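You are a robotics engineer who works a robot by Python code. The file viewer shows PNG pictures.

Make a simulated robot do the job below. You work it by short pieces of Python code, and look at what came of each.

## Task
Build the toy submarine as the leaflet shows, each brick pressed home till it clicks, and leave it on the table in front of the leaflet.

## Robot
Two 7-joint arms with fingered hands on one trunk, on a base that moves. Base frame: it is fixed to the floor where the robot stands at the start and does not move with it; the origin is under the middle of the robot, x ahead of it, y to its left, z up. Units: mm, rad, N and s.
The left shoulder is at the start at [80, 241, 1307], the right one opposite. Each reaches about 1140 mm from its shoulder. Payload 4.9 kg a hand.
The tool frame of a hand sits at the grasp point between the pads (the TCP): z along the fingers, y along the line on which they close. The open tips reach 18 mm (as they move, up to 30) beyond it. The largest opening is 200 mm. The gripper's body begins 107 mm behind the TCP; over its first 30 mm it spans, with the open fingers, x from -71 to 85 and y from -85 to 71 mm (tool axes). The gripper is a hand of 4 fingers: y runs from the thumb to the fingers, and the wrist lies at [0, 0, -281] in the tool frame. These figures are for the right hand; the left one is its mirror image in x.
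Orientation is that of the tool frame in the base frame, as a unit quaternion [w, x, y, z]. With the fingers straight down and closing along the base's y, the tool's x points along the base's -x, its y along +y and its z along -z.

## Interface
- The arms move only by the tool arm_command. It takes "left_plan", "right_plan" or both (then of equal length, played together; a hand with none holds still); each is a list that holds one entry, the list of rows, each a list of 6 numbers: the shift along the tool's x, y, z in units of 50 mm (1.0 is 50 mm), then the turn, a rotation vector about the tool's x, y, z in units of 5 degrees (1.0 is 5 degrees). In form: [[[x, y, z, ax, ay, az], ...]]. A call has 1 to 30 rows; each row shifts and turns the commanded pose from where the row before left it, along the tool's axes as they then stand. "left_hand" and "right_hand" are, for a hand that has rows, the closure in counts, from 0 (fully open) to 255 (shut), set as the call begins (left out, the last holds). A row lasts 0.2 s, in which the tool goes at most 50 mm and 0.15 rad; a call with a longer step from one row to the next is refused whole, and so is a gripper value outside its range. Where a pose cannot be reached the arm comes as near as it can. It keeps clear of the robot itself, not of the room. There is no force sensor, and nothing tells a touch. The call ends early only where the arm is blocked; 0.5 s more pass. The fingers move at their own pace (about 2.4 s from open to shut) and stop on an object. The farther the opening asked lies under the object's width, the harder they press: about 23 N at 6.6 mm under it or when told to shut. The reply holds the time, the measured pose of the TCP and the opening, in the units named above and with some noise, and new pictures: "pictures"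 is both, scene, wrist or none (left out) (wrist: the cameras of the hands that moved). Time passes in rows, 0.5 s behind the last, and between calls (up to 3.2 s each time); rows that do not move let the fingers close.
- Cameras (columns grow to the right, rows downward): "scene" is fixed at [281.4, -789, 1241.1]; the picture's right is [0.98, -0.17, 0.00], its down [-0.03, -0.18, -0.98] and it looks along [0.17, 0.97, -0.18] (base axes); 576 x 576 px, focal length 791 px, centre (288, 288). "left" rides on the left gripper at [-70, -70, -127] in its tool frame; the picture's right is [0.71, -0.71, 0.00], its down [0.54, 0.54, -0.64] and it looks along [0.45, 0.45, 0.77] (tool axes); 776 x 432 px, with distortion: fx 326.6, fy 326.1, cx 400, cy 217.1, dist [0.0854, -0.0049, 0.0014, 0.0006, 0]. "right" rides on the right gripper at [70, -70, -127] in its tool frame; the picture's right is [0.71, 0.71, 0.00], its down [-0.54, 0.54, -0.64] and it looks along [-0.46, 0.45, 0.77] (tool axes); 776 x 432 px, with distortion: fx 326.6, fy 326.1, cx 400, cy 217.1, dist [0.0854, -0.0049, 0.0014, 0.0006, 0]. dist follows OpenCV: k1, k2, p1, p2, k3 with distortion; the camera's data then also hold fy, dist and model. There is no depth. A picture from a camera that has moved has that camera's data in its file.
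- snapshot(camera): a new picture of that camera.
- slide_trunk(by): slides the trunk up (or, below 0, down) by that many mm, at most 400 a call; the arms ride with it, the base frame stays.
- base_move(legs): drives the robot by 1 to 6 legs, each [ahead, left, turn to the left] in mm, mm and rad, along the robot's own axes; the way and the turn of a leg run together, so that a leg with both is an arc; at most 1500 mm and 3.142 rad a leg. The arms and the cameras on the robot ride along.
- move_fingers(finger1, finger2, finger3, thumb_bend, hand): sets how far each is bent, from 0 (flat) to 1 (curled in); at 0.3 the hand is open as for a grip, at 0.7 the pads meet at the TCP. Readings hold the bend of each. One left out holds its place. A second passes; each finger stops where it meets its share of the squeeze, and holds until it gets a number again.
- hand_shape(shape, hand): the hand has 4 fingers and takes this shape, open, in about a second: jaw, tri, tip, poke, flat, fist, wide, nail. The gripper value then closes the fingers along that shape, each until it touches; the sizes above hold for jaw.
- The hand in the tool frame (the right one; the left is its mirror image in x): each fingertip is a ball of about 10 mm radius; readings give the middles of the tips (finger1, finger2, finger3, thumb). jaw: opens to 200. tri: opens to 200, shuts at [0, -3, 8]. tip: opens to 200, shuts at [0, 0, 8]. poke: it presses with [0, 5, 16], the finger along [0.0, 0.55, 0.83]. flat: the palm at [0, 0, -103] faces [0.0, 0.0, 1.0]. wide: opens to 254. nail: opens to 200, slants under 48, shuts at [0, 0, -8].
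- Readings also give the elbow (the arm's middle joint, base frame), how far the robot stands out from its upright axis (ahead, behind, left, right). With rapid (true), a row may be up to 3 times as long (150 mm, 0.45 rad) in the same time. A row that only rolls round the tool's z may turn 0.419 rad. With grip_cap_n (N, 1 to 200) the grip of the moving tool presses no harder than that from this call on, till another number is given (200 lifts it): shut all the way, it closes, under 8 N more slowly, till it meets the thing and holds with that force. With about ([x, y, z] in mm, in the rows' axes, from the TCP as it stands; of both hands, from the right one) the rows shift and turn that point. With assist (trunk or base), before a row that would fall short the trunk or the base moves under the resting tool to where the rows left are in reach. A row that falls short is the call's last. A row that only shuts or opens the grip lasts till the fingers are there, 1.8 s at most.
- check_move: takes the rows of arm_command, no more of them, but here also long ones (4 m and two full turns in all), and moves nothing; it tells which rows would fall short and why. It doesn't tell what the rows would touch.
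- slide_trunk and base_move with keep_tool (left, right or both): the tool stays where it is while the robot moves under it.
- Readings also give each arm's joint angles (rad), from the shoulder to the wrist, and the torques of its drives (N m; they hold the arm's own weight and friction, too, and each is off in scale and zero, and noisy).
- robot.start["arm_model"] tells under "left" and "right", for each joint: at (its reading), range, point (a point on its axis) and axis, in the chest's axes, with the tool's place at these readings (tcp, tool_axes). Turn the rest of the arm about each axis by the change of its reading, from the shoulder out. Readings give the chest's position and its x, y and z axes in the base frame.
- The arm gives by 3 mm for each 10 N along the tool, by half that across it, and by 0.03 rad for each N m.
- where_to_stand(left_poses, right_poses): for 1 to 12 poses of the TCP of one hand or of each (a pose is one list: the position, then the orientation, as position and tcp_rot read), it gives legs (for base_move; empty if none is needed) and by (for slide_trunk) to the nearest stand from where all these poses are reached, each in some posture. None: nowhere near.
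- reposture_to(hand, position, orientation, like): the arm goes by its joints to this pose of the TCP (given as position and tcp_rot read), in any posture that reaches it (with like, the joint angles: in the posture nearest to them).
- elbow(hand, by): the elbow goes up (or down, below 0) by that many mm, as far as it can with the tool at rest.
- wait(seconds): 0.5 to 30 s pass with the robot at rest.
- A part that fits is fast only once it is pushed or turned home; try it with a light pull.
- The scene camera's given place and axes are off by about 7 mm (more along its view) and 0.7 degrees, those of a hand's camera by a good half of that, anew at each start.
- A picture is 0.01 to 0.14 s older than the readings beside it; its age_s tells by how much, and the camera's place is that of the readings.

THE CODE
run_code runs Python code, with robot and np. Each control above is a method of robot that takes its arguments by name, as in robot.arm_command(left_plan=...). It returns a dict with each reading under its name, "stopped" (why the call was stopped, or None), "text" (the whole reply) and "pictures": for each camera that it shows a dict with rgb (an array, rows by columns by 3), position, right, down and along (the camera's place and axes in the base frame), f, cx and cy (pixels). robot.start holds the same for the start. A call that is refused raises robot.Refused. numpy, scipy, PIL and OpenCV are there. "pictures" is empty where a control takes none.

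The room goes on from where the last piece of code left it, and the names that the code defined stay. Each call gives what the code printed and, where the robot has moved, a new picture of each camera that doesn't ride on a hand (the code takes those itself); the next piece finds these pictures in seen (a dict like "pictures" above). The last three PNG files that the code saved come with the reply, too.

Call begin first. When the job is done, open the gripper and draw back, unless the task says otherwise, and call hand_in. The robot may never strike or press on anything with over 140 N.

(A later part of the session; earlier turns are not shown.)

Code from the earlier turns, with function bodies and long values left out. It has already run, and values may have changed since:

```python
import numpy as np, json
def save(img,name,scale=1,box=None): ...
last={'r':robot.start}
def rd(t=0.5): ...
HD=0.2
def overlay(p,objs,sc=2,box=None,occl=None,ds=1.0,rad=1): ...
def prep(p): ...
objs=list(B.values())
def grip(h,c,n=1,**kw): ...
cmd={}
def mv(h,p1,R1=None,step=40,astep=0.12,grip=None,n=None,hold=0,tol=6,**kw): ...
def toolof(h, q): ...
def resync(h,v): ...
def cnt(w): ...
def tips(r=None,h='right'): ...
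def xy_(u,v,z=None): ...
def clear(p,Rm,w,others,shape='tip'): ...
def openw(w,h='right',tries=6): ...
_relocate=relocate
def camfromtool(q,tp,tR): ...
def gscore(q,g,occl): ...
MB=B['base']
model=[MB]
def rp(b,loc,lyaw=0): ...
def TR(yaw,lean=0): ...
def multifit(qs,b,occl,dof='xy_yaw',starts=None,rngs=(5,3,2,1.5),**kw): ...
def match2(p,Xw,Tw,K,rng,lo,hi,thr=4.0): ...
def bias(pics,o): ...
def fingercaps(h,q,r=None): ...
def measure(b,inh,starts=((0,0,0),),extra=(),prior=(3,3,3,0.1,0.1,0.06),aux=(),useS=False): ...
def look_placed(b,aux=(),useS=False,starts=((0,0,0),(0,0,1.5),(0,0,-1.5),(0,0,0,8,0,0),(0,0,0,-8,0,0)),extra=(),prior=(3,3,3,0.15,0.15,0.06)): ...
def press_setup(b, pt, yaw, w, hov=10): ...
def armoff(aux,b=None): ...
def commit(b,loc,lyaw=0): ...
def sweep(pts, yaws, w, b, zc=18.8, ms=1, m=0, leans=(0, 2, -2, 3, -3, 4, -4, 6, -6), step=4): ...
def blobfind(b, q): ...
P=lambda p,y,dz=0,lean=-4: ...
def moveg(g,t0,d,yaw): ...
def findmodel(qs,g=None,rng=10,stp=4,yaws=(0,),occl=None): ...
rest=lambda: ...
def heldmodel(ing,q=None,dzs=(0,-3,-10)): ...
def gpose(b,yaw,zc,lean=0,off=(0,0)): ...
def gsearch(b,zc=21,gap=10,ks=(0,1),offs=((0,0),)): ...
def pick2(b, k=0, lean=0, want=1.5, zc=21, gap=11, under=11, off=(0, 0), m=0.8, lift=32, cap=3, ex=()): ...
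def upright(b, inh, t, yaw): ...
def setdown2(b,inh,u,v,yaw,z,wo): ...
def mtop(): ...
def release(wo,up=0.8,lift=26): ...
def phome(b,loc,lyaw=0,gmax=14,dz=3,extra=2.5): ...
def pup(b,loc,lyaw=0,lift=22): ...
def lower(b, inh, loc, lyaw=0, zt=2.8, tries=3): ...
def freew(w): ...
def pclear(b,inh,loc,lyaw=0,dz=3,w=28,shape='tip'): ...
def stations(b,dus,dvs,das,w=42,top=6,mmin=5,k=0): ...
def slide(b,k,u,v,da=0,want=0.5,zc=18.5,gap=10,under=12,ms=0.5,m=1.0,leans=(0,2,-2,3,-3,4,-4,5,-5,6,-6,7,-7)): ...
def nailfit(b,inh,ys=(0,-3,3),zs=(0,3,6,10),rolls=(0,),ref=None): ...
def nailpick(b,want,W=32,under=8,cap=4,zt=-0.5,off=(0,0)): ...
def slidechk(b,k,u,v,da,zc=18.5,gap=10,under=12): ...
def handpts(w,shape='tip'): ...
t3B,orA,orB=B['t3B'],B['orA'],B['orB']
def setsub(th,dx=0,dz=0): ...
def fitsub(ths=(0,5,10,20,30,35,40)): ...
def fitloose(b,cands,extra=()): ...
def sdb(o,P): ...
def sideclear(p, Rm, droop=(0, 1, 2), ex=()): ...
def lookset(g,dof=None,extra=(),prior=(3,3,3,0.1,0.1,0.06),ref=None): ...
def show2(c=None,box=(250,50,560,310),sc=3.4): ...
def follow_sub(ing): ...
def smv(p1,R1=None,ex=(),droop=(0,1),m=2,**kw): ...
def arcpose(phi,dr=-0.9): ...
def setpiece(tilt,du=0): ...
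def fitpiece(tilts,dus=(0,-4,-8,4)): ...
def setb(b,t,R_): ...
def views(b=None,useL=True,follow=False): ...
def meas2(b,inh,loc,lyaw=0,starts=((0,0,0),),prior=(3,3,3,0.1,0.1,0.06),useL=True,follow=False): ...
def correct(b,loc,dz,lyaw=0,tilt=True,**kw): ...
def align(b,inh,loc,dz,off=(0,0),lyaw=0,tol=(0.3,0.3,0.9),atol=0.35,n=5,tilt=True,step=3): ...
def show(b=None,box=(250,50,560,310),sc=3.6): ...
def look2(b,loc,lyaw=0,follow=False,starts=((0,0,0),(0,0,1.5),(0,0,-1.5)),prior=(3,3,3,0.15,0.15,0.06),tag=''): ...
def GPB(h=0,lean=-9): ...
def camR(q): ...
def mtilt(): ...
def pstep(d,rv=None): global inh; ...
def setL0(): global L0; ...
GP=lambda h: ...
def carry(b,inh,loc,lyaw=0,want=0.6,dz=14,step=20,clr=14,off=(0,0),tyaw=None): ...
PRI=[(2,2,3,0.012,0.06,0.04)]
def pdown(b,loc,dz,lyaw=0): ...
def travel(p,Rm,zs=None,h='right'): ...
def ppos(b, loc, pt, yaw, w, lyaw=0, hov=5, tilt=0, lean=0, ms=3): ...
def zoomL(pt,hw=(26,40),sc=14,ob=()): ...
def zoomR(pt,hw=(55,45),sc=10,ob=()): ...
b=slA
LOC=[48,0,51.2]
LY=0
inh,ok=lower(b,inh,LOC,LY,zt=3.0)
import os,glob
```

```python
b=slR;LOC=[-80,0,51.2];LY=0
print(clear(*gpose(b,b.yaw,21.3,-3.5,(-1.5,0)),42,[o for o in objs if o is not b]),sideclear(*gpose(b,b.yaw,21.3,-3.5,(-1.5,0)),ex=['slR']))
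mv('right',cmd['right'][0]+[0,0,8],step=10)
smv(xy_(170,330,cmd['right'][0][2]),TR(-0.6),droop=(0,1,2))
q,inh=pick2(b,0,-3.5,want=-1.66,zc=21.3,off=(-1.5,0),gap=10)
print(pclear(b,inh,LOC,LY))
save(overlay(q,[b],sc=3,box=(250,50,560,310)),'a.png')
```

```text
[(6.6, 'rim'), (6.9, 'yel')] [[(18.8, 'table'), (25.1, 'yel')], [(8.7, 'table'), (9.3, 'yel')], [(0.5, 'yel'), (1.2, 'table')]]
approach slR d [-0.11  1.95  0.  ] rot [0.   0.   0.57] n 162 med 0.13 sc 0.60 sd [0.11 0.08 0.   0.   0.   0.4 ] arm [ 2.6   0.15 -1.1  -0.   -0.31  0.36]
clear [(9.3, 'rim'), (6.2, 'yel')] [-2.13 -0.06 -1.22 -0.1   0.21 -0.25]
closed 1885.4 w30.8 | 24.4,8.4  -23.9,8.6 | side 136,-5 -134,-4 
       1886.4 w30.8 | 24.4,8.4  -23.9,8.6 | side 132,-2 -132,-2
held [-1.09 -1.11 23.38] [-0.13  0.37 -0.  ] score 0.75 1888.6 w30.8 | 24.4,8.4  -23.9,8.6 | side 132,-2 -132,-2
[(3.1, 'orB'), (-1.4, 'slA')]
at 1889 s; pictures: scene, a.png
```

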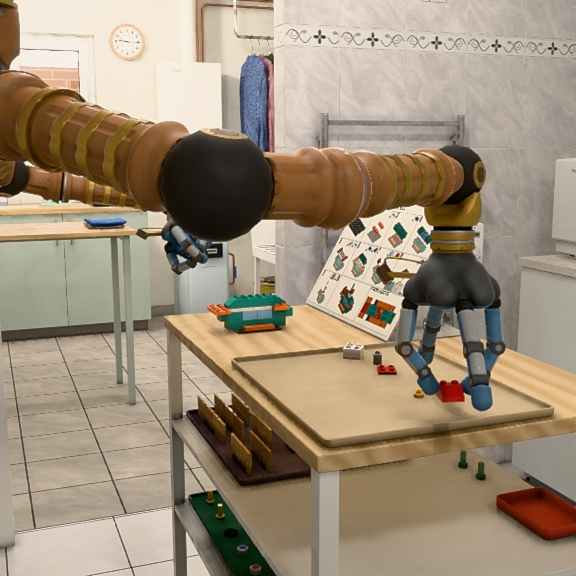

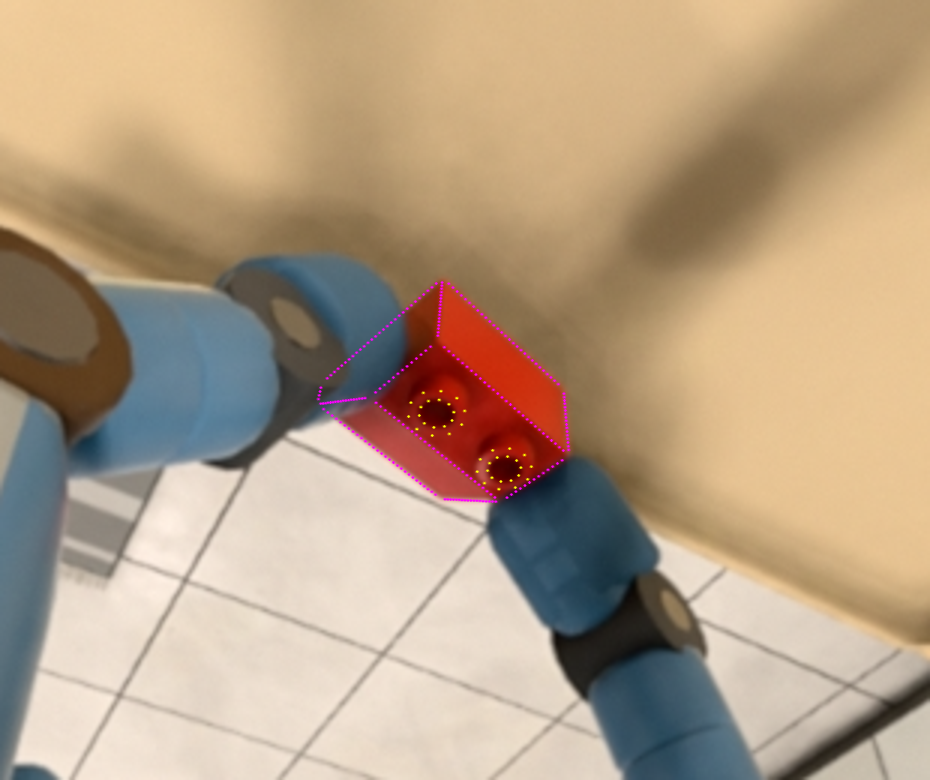

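```python
carry(b,inh,LOC,LY,want=0.2,off=(-4,0),dz=24)
inh,v=meas2(b,inh,LOC,LY,follow=True);resync('right',v)
inh=align(b,inh,LOC,13,off=(-3,0),lyaw=LY,tol=(0.8,0.8,1.2),atol=0.8,n=2,step=5)
inh=align(b,inh,LOC,6,off=(-1.8,0),lyaw=LY,tol=(0.7,0.5,0.9),atol=0.6,n=3);show(b);print(sideclear(*cmd['right'],ex=['slR']))
```

```text
tool yaw -1.66 -> 0.21 final side [[(11.2, 'slA'), (23.8, 't4C')], [(-0.6, 'slA'), (6.0, 't4C')], [(-10.0, 't4C'), (-8.2, 'slA')]]
follow 0.45 [-1.41 -0.85  0.  ]
rel [ 0.17  1.16 27.85] ang [ 0.41  0.28 -0.17] | inh [-0.83 -1.86 22.57] arm [2.74 1.99 3.08] sc 0.61 (0.47, 0.7) w30.5
rel [-3.8  -0.81 13.43] ang [-0.17 -0.21 -0.06] | inh [-1.   -1.74 22.88] arm [-0.79 -1.1   0.73] sc 0.60 (0.54, 0.7) w30.5
rel [-2.85  0.42 12.33] ang [-1.02 -0.16 -0.14] | inh [-0.97 -1.78 23.04] arm [ 0.1   0.5  -0.51] sc 0.56 (0.57, 0.7) w29.9
rel [-0.86 -0.24  6.43] ang [ 0.16  0.08 -0.12] | inh [-0.94 -1.73 22.94] arm [ 1.04 -0.09  0.33] sc 0.59 (0.55, 0.7) w29.9
rel [-2.55 -0.5   6.27] ang [ 0.46  0.35 -0.07] | inh [-0.88 -1.63 23.01] arm [-0.52 -0.72  0.34] sc 0.52 (0.52, 0.7) w29.9
rel [-1.13  0.42  5.81] ang [ 0.02 -0.09  0.34] | inh [-0.93 -1.85 22.83] arm [ 0.38  0.72 -0.38] sc 0.58 (0.53, 0.71) w29.9
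[[(15.8, 'slA'), (29.2, 't4C')], [(4.0, 'slA'), (11.4, 't4C')], [(-5.3, 'slA'), (-5.2, 't4C')]]
at 1905 s; pictures: scene, a.png, b.png
```

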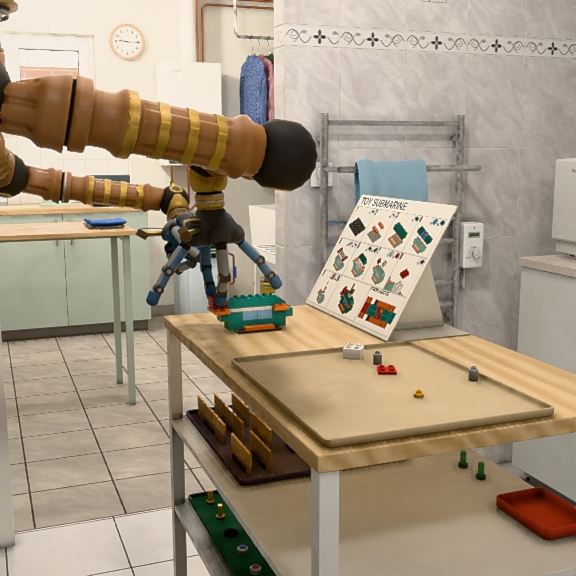

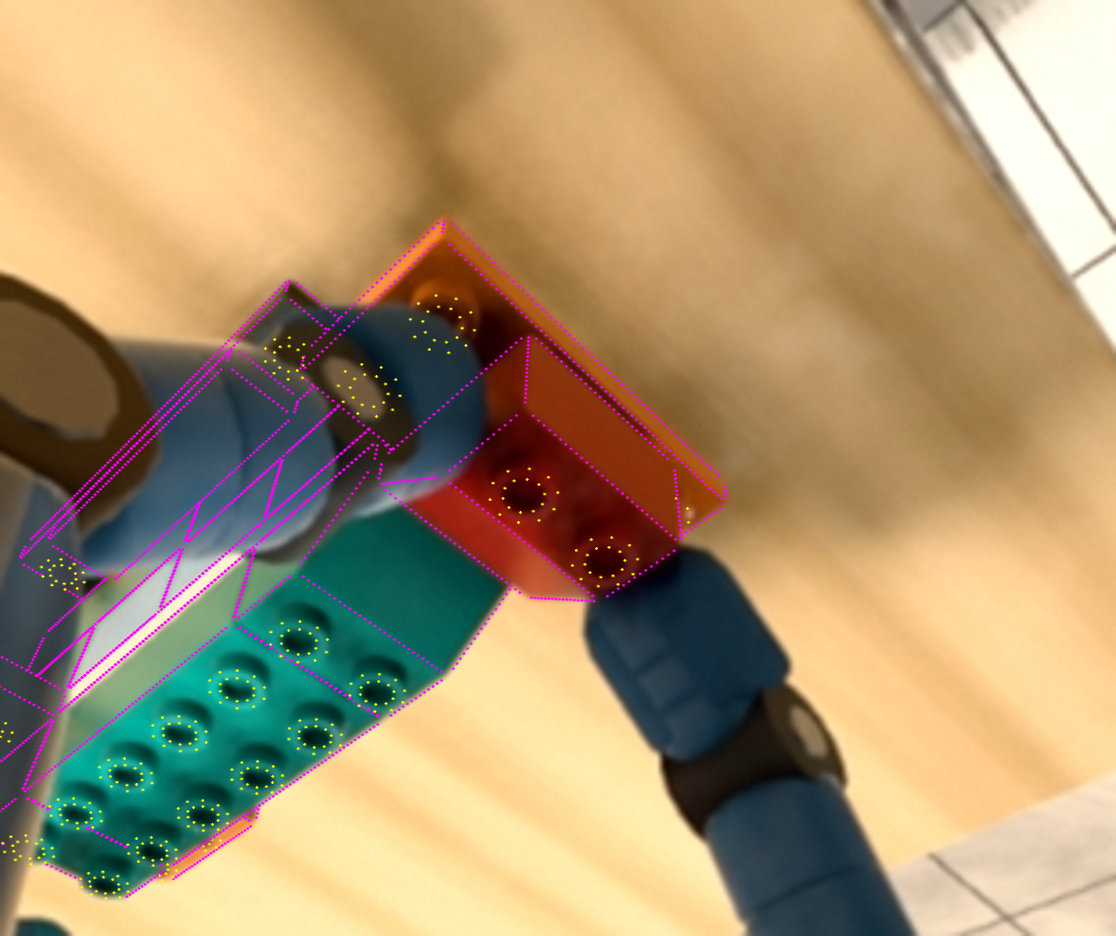

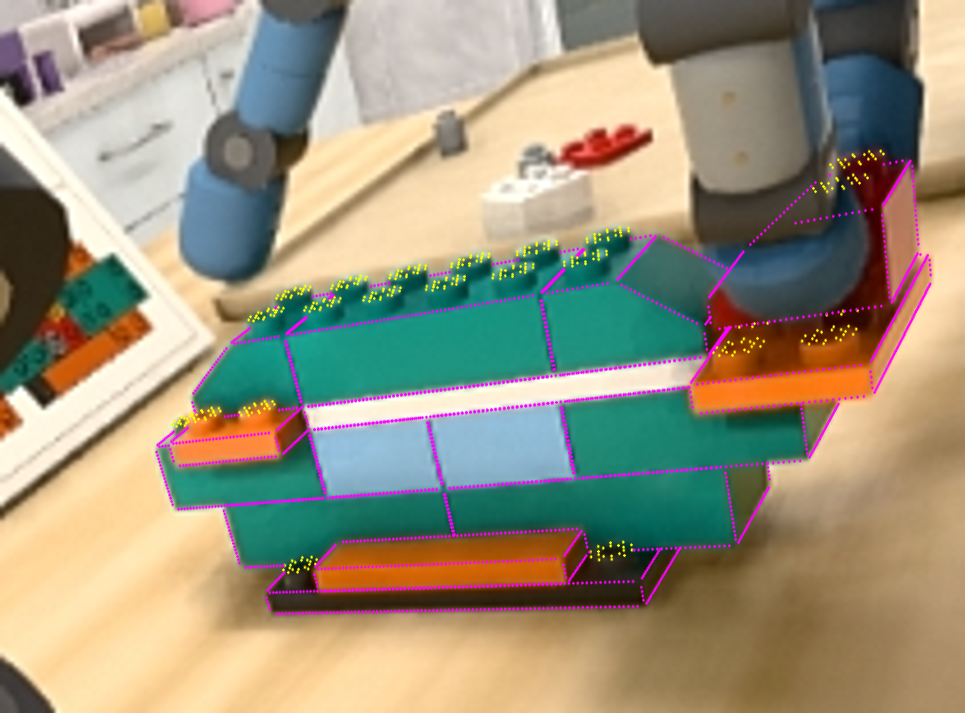

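```python
inh=align(b,inh,LOC,5.2,off=(-0.15,0),lyaw=LY,tol=(0.35,0.35,0.8),atol=0.5,n=4,tilt=False,step=1.2)
inh,ok=lower(b,inh,LOC,LY,zt=3.1);print(ok)
if ok:
    mv('right',cmd['right'][0]+[0,0,0.6]);openw(44);v=look2(b,LOC,LY,prior=PRI[0],tag='rel')
show(b)
```

```text
rel [-2.36  0.16  5.92] ang [ 1.25 -0.06 -0.05] | inh [-1.52 -0.93 24.01] arm [-2.63 -1.34  1.85] sc 0.33 (0.48, 0.7) w30.5
Traceback (most recent call last):
  File "code246", line 1, in <module>
    inh=align(b,inh,LOC,5.2,off=(-0.15,0),lyaw=LY,tol=(0.35,0.35,0.8),atol=0.5,n=4,tilt=False,step=1.2)
  File "code192", line 41, in align
    if d[2]>1.7 or np.abs(v[:2]).max()>2.5: show(b);raise RuntimeError('unexpected contact')
                                                    ^^^^^^^^^^^^^^^^^^^^^^^^^^^^^^^^^^^^^^^^
RuntimeError: unexpected contact
at 1906 s; pictures: scene, a.png, b.png
```

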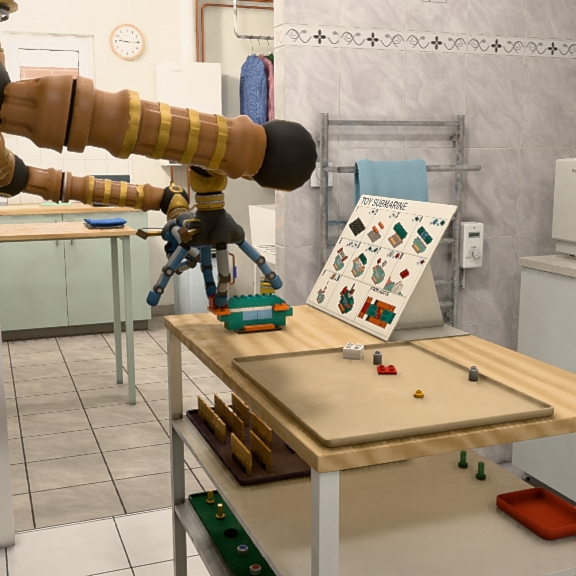

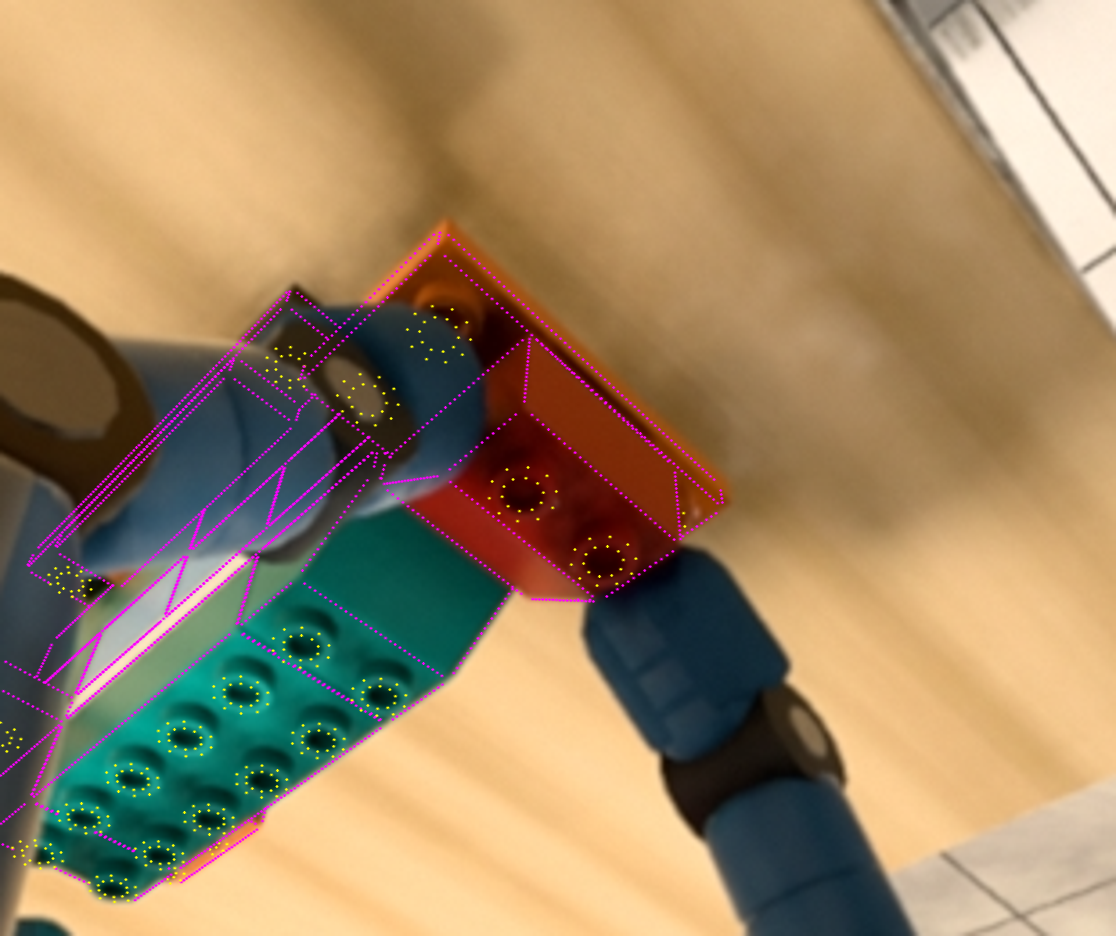

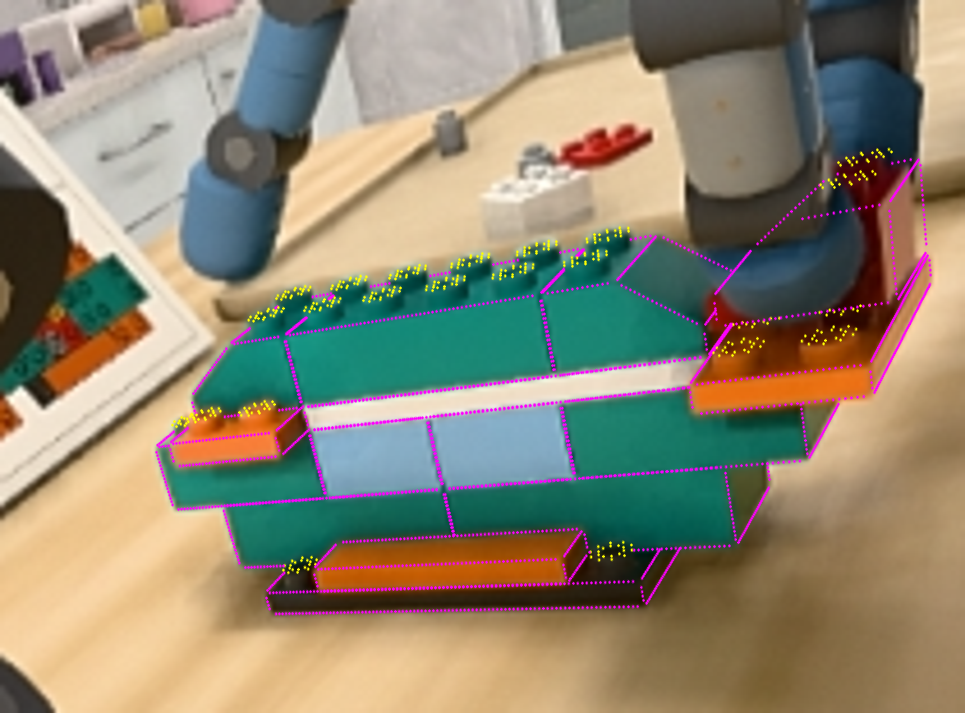

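```python
def relocate(q,ref,occl=None,rngs=(8,5,3,2,1.5),prior=(1.5,1.5,1.5,0.004,0.004,0.004)):
    prep(q);best=None;h=q['hand'];inits=[(q,rngs)]
    if np.linalg.norm(toolof(h,q)[0]-cmd[h][0])<6:
        qc=camfromtool(q,*cmd[h]);inits+=[(qc,rngs),(qc,(3,2,1.5,1.5))]
    else: inits.append((q,(3,2,1.5,1.5)))
    oc=list(ref)+[o for o in(occl or []) if o not in ref]
    for q0,rg in inits:
        q2,f=_relocate(q0,ref,occl,rg,prior);s=gscore(q2,ref,oc)
        if best is None or s>best[0]: best=(s,q2,f)
    best[2]['score']=best[0];return best[1],best[2]
inh=(np.array([-0.93,-1.8,22.9]),cmd['right'][1].T@MB.R)
inh,v=meas2(b,inh,LOC,LY,prior=(1.5,1.5,1.5,0.02,0.02,0.02));show(b)
```

```text
rel [-0.56  0.04  5.45] ang [ 0.59  0.02 -0.05] | inh [-0.99 -1.72 22.87] arm [-0.4  -0.17  0.29] sc 0.60 (0.55, 0.71) w30.5
at 1906 s; pictures: a.png, b.png
```

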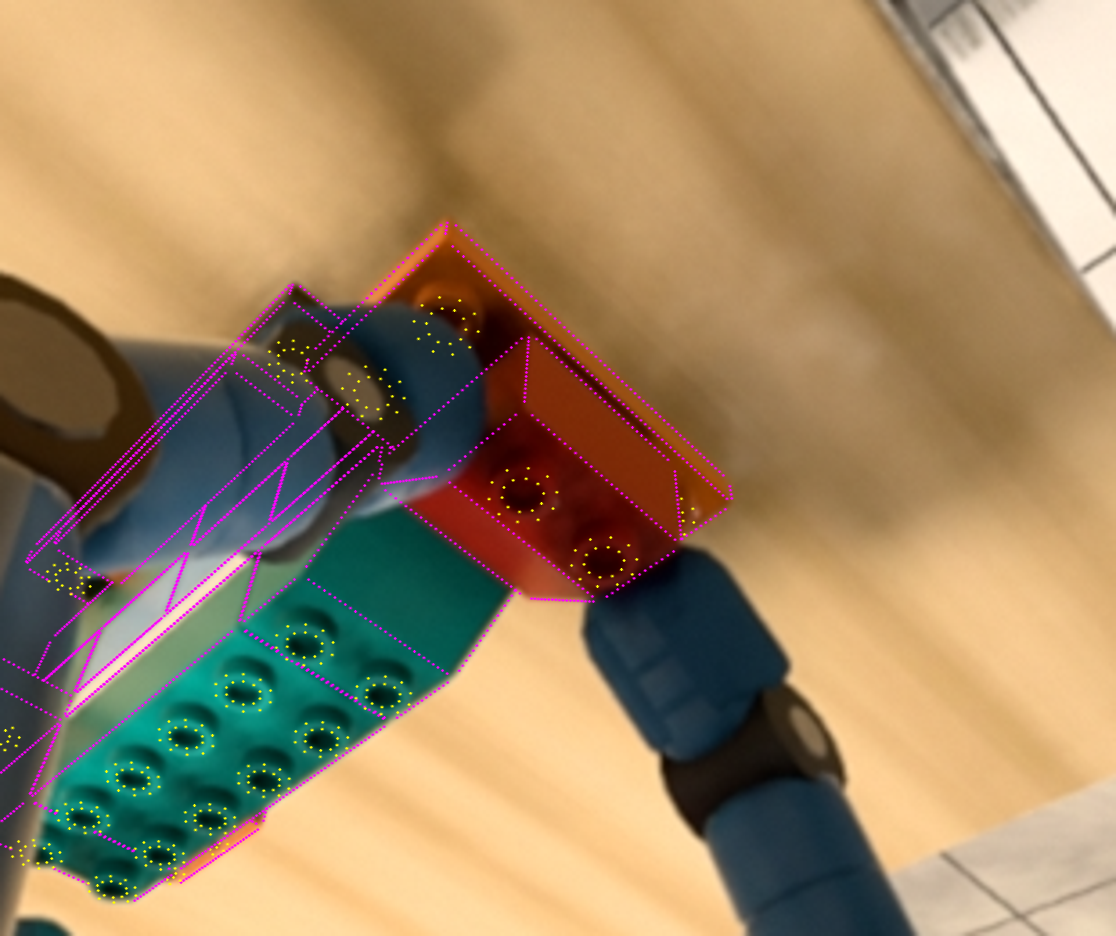

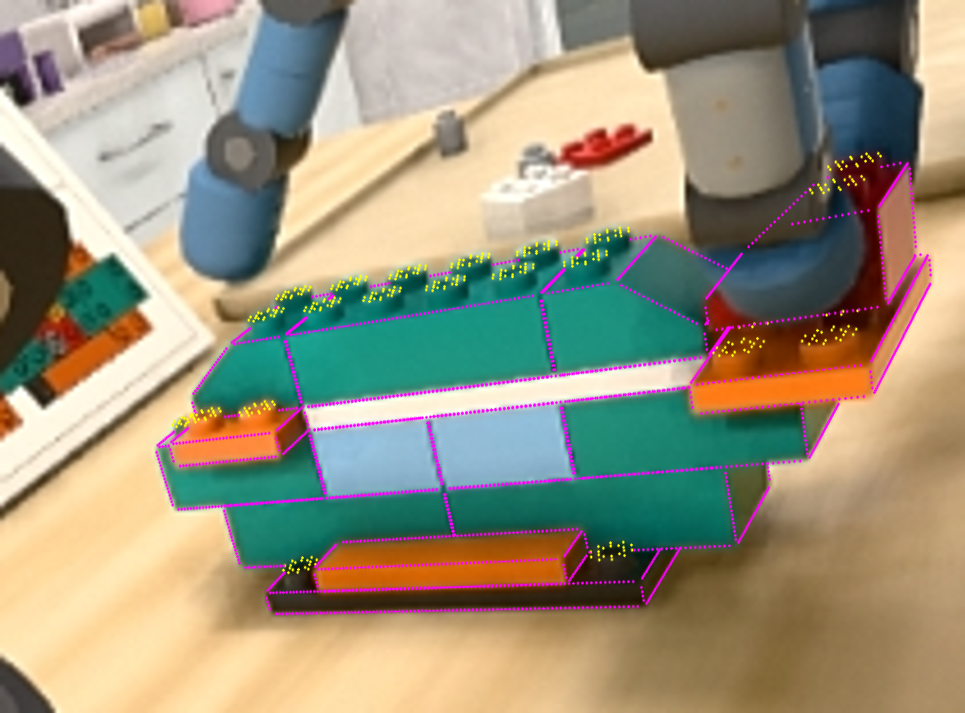

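```python
inh,ok=lower(b,inh,LOC,LY,zt=3.1);print(ok)
if ok:
    mv('right',cmd['right'][0]+[0,0,0.6]);openw(44);v=look2(b,LOC,LY,prior=PRI[0],tag='rel')
show(b)
```

```text
rel [ 0.11 -0.25  3.64] ang [ 0.69 -0.4  -0.41] | inh [-1.12 -1.63 22.66] arm [-0.36 -0.49  0.6 ] sc 0.59 (0.54, 0.7) w30.7
True
rel tcp 78.1 give [-0.74 -0.55  0.69] rel [ 0.04 -0.16  3.79] ang [ 0.81 -0.43 -0.31] sc 0.61 (0.64, 0.7) 1910.1 w44.4 | 31.1,8.3  -30.8,7.8
at 1910 s; pictures: scene, a.png, b.png
```

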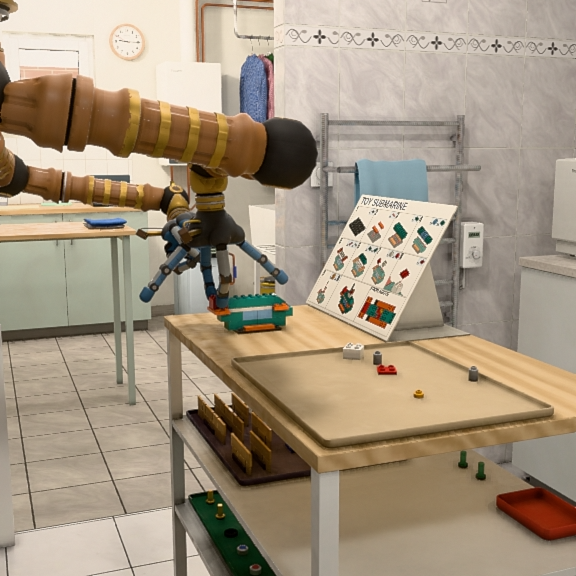

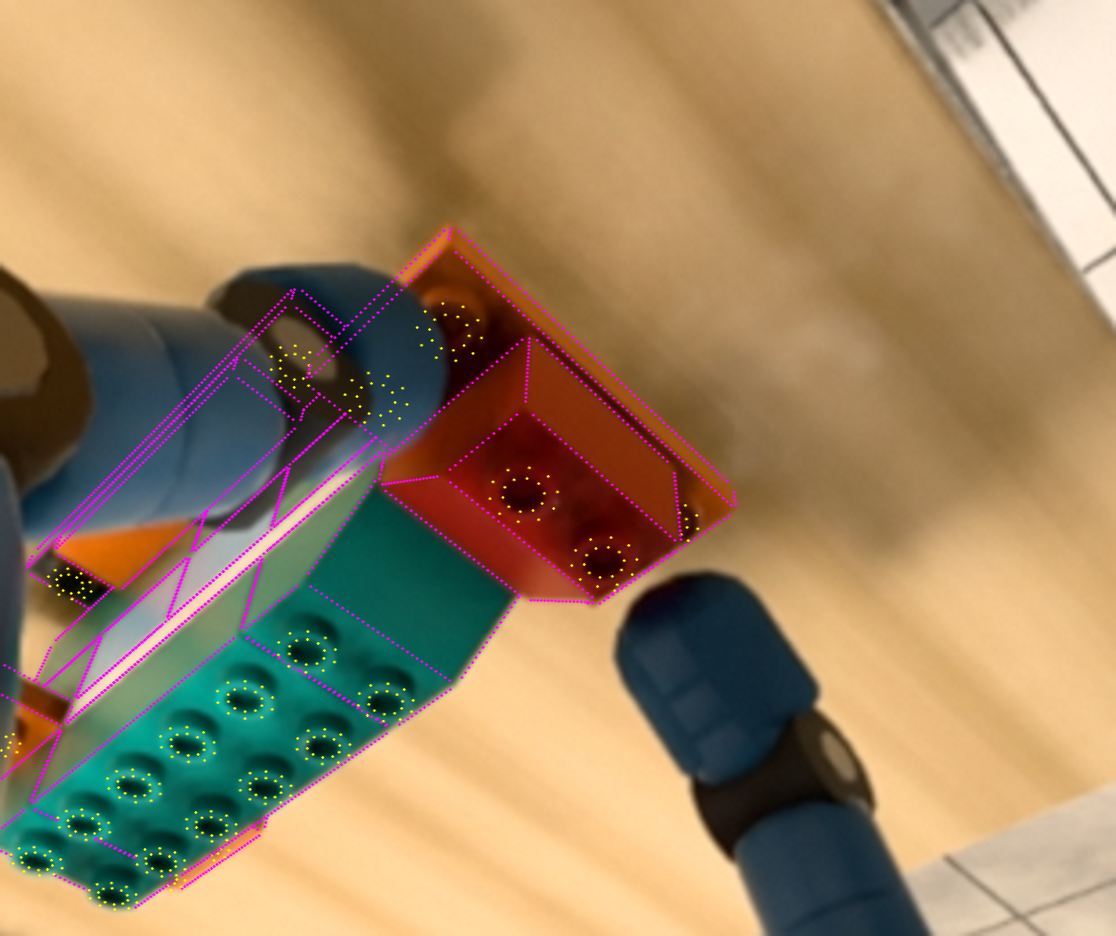

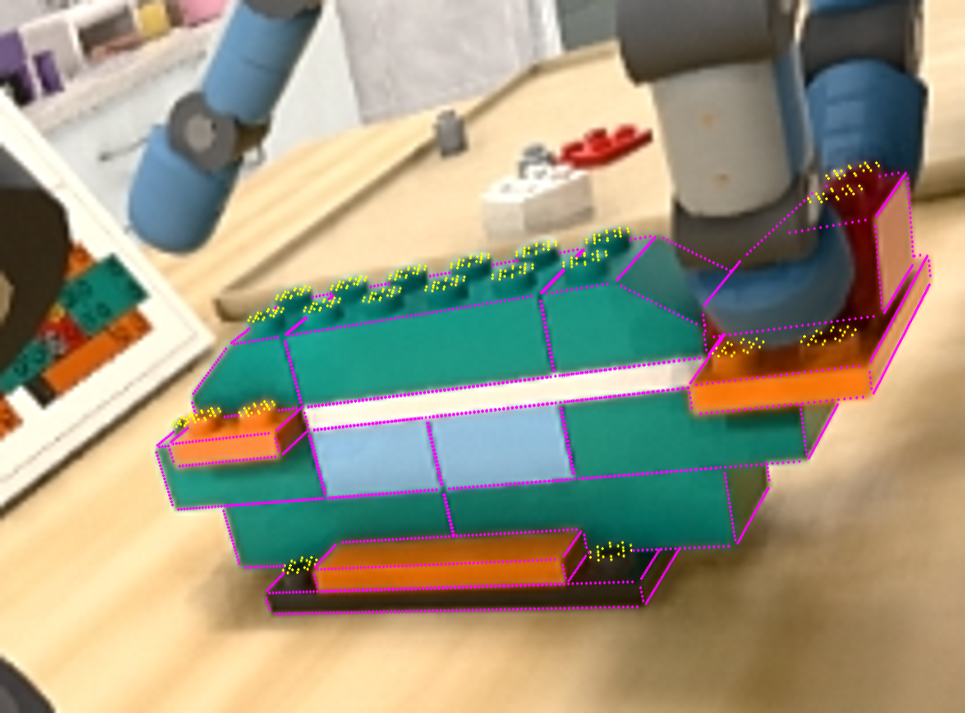

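```python
resync('right',v)
Rm=TR(MB.yaw,-6.6);GP=lambda:b.t+MB.R@[-1.0,1.5,15.9]-Rm@[0,0,8]
mv('right',GP(),Rm,step=1.5,astep=0.02);v=look2(b,LOC,LY,prior=PRI[0]);resync('right',v)
mv('right',GP(),Rm,step=1.0);v=look2(b,LOC,LY,prior=PRI[0]);resync('right',v)
setL0()
def ballrep():
    tp,tR=toolof('right',last['qs'][0]);print('   ball',MB.R.T@(tp+tR@[0,0,8]-b.t),'side',MB.R.T@(tp+tR@[-116,0,6.5]-MB.t),mtilt(),tips());return (tR.T@(b.t-tp),tR.T@b.R)
ballrep()
grip('right',cnt(21),2,grip_cap_n=3);rd();rd();v=look2(b,LOC,LY,prior=PRI[0]);inh=ballrep();show(b)
```

```text
tcp 78.5 give [ 0.31  0.18 -0.3 ] rel [-0.06  0.03  3.84] ang [ 1.01 -0.4  -0.27] sc 0.60 (0.61, 0.7) 1911.4 w44.4 | 31.1,8.3  -30.8,7.8 
 tcp 79.4 give [0.12 0.02 0.49] rel [-0.07 -0.    4.03] ang [ 1.12 -0.3  -0.29] sc 0.59 (0.62, 0.7) 1912.1 w44.4 | 31.1,8.3  -30.8,7.8 
   ball [-0.85  1.53 16.21] side [34.1   1.9  86.51] model turn [0. 0. 0.] shift [-0.  0.  0.] 1912.1 w44.4 | 31.1,8.3  -30.8,7.8 | side 144,-13 -145,-13
 tcp 79.3 give [ 0.25 -0.63 -0.05] rel [ 0.02 -0.03  3.82] ang [ 1.01 -0.28 -0.47] sc 0.59 (0.59, 0.7) 1914.7 w32.1 | 23.2,6.9  -23.8,7.0 
   ball [-0.68  0.92 16.37] side [34.34  1.81 86.6 ] model turn [ 0.02 -0.06 -0.07] shift [ 0.07  0.09 -0.08] 1914.7 w32.1 | 23.2,6.9  -23.8,7.0 | side 132,-2 -132,-1
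at 1915 s; pictures: scene, a.png, b.png
```

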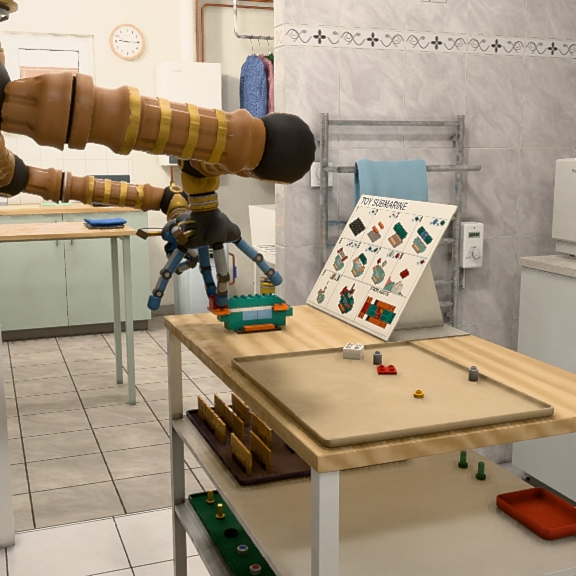

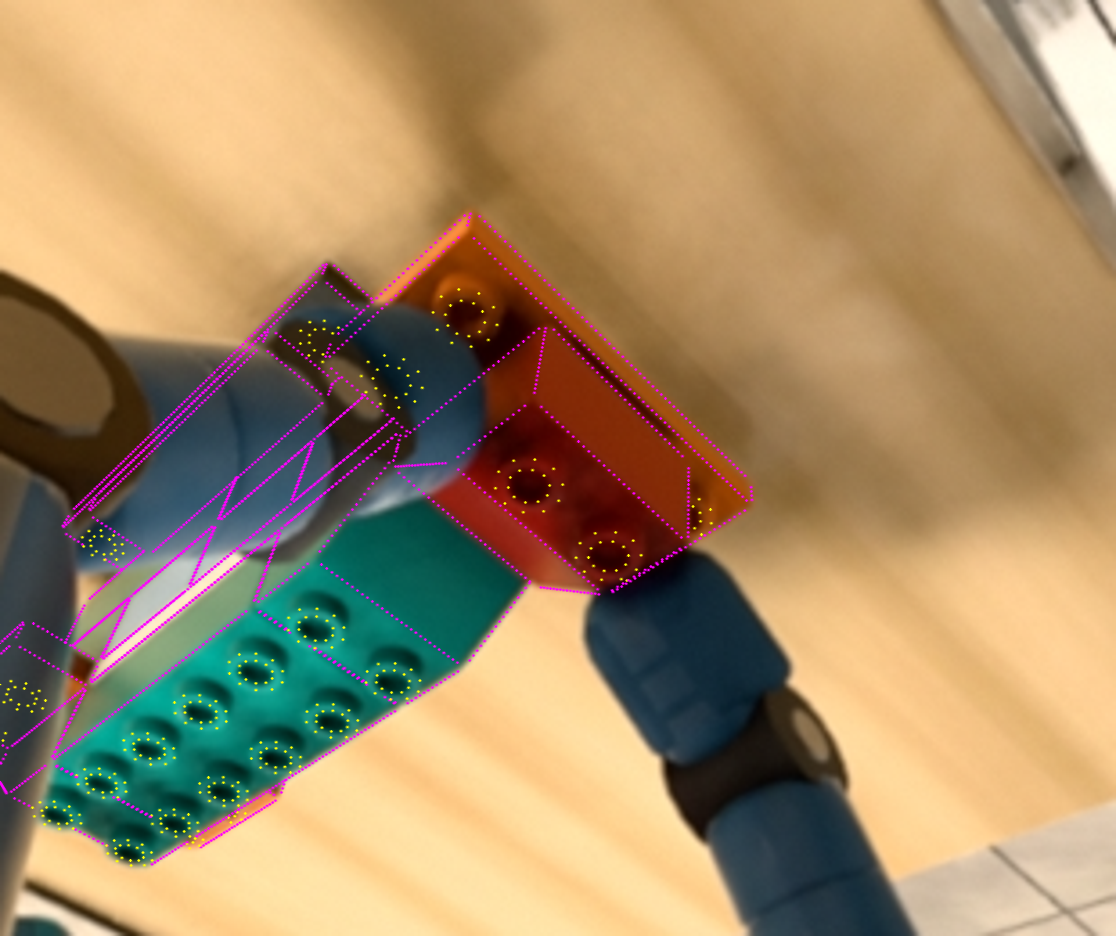

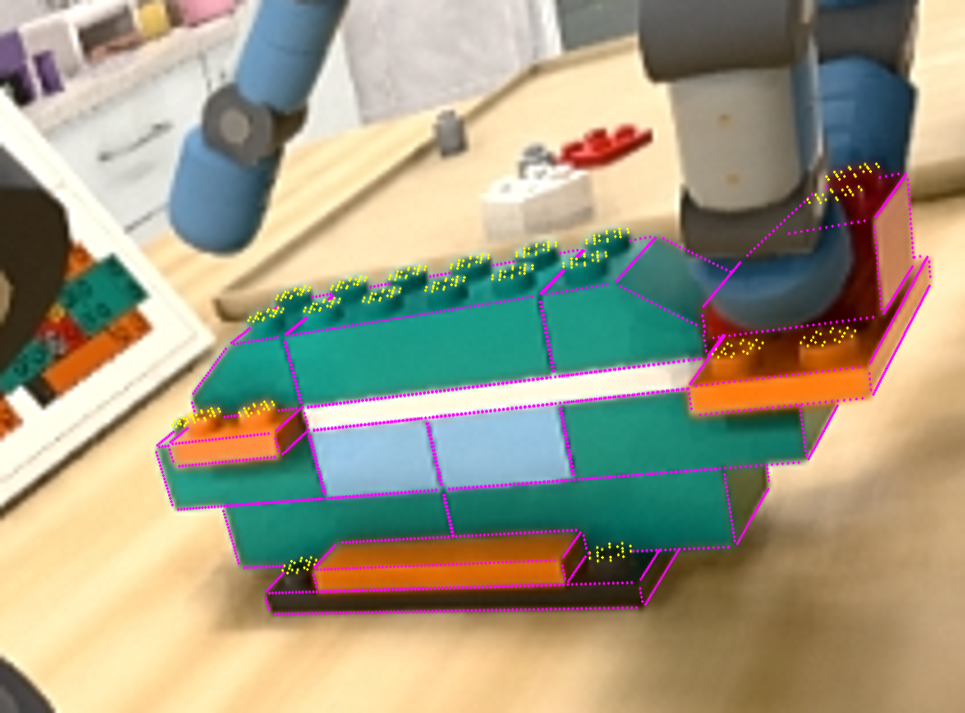

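```python
def platechk(o=orB,loc=(-80,0,44.8),ly=np.pi/2):
    t,R_=o.t.copy(),o.R.copy()
    f=multifit(last['qs'],o,last['oc'],'all',starts=[np.zeros(3)],prior=(1,1,2,0.02,0.08,0.03),rngs=(2.5,1.5,1.5));s='   %s %s sc %.2f'%(o.name,rp(o,loc,ly),f['score']);o.t,o.R=t,R_;return s
v=pstep([0,0,-0.5]);print(platechk())
grip('right',cnt(21),2,grip_cap_n=9);rd();v=pstep([0,0,-0.3]);print(platechk())
grip('right',cnt(21),2,grip_cap_n=20);rd();v=pstep([0,0,-0.3]);print(platechk());ballrep();show(b)
```

```text
rel [ 0.01 -0.07  3.82] ang [ 0.81 -0.32 -0.52] ball [-0.7   0.97 16.37] give [ 0.23 -0.61  0.45] sc 0.59 (0.58, 0.7) 
    model turn [ 0.03 -0.08 -0.07] shift [ 0.07  0.1  -0.08] 1915.4 w32.1 | 23.2,6.9  -23.8,7.0 | side 132,-2 -132,-1
   orB rel [ 0.1  -0.05  0.06] ang [-0.3  -0.88 -0.41] sc 0.69
rel [-0.01 -0.11  4.02] ang [ 1.23 -0.31 -0.46] ball [-0.58  1.08 15.88] give [ 0.33 -0.55  0.45] sc 0.57 (0.57, 0.71) 
    model turn [ 0.03 -0.06 -0.07] shift [ 0.04  0.07 -0.11] 1917.5 w32.1 | 22.9,7.2  -23.6,6.7 | side 116,6 -117,6
   orB rel [ 0.09 -0.06  0.07] ang [-0.32 -0.82 -0.39] sc 0.68
rel [ 0.01 -0.13  3.92] ang [ 1.53 -0.72 -0.39] ball [-0.66  0.72 15.54] give [ 0.27 -0.92  0.32] sc 0.59 (0.58, 0.71) 
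    model turn [ 0.02 -0.02  0.03] shift [-0.02  0.25  0.04] 1919.6 w31.4 | 22.2,7.2  -22.0,7.1 | side 116,6 -117,6
   orB rel [ 0.08 -0.09  0.09] ang [-0.34 -0.8  -0.31] sc 0.69
   ball [-0.66  0.72 15.54] side [34.38  0.98 85.71] model turn [ 0.02 -0.02  0.03] shift [-0.02  0.25  0.04] 1919.6 w31.4 | 22.2,7.2  -22.0,7.1 | side 116,6 -117,6
at 1920 s; pictures: scene, a.png, b.png
```

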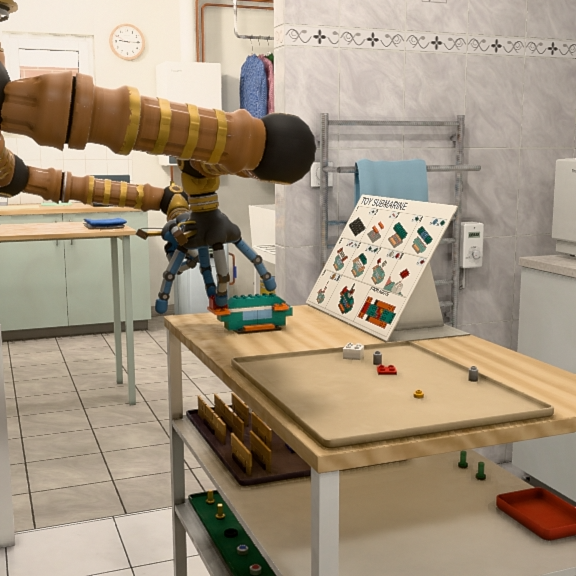

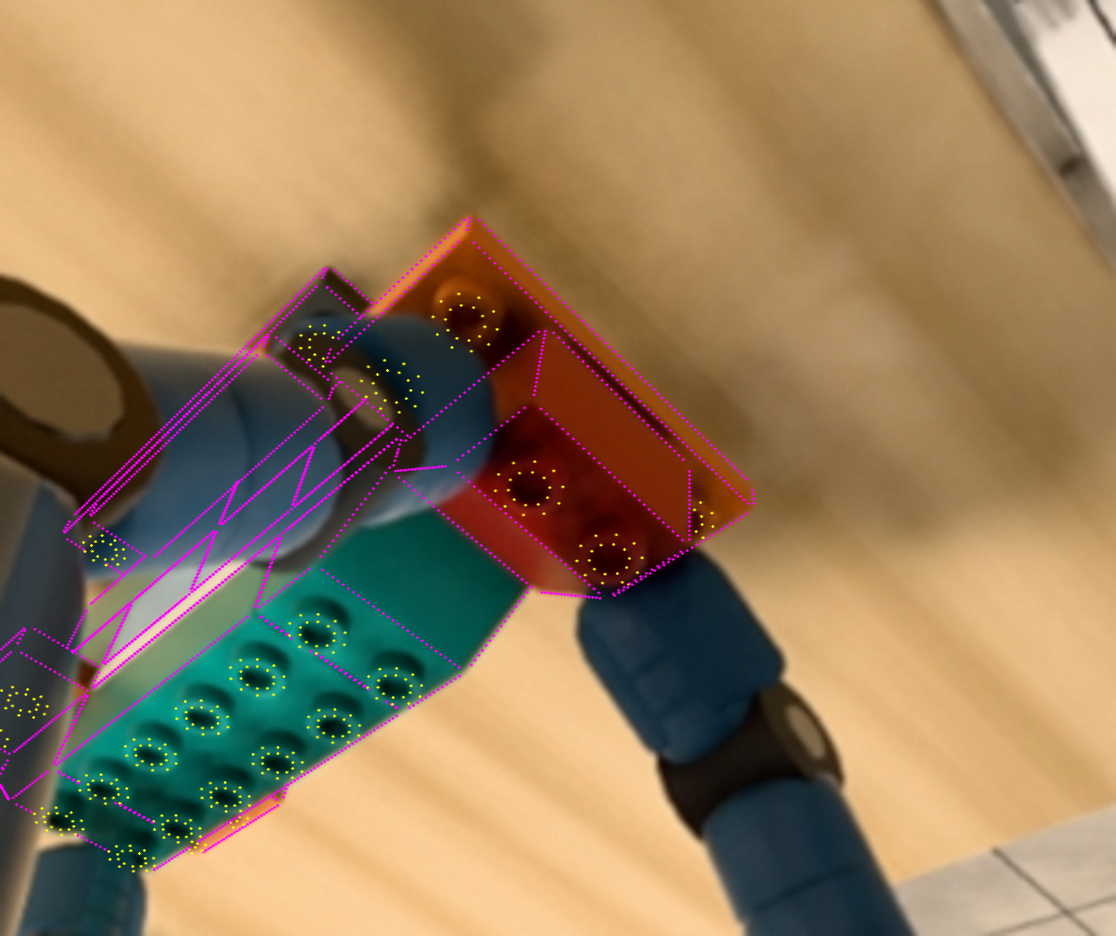

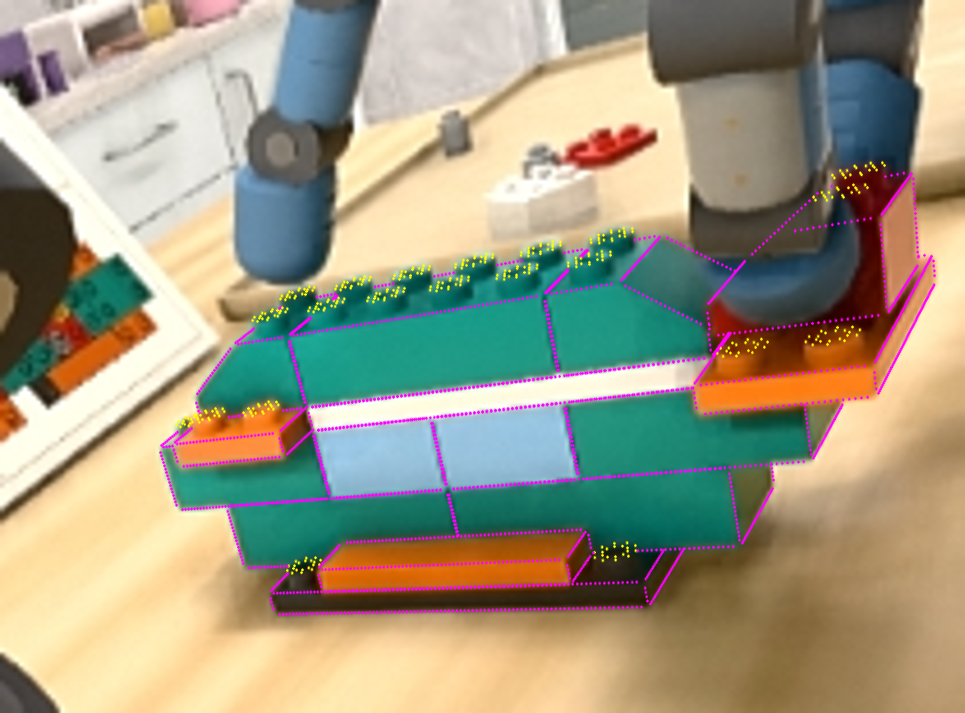

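```python
for i in range(3):
    v=pstep([0.15,0,-1.2]);print(platechk())
show(b)
```

```text
rel [ 0.11 -0.1   3.39] ang [ 0.93 -0.37 -0.33] ball [-0.36  0.96 15.19] give [ 0.57 -0.65  0.64] sc 0.60 (0.55, 0.7) 
    model turn [ 0.11 -0.54  0.04] shift [-0.18  0.28  0.4 ] 1920.5 w31.6 | 23.5,8.3  -22.0,7.1 | side 116,6 -117,6
   orB rel [ 0.15 -0.11  0.05] ang [-0.51 -1.21 -0.4 ] sc 0.69
rel [ 0.1  -0.1   3.22] ang [ 0.59  0.17 -0.37] ball [-0.1   1.13 15.02] give [ 0.66 -0.48  1.51] sc 0.57 (0.54, 0.71) 
    model turn [ 0.   -0.48 -0.13] shift [0.1  0.61 0.51] 1921.4 w31.6 | 21.8,5.9  -22.0,7.1 | side 116,6 -117,6
   orB rel [ 0.12 -0.08  0.06] ang [-0.48 -1.11 -0.44] sc 0.69
rel [-2.7  -0.33  3.33] ang [ 0.45  0.01 -0.91] ball [ 0.01  1.18 14.76] give [-2.24 -0.63  2.55] sc 0.39 (0.49, 0.7) 
    model turn [ 0.11 -0.8  -0.06] shift [0.33 0.36 0.58] 1922.3 w31.7 | 21.8,5.9  -22.0,7.1 | side 116,6 -117,6
   orB rel [ 0.2  -0.29  0.02] ang [-0.68 -0.81 -0.6 ] sc 0.63
at 1922 s; pictures: scene, a.png, b.png
```

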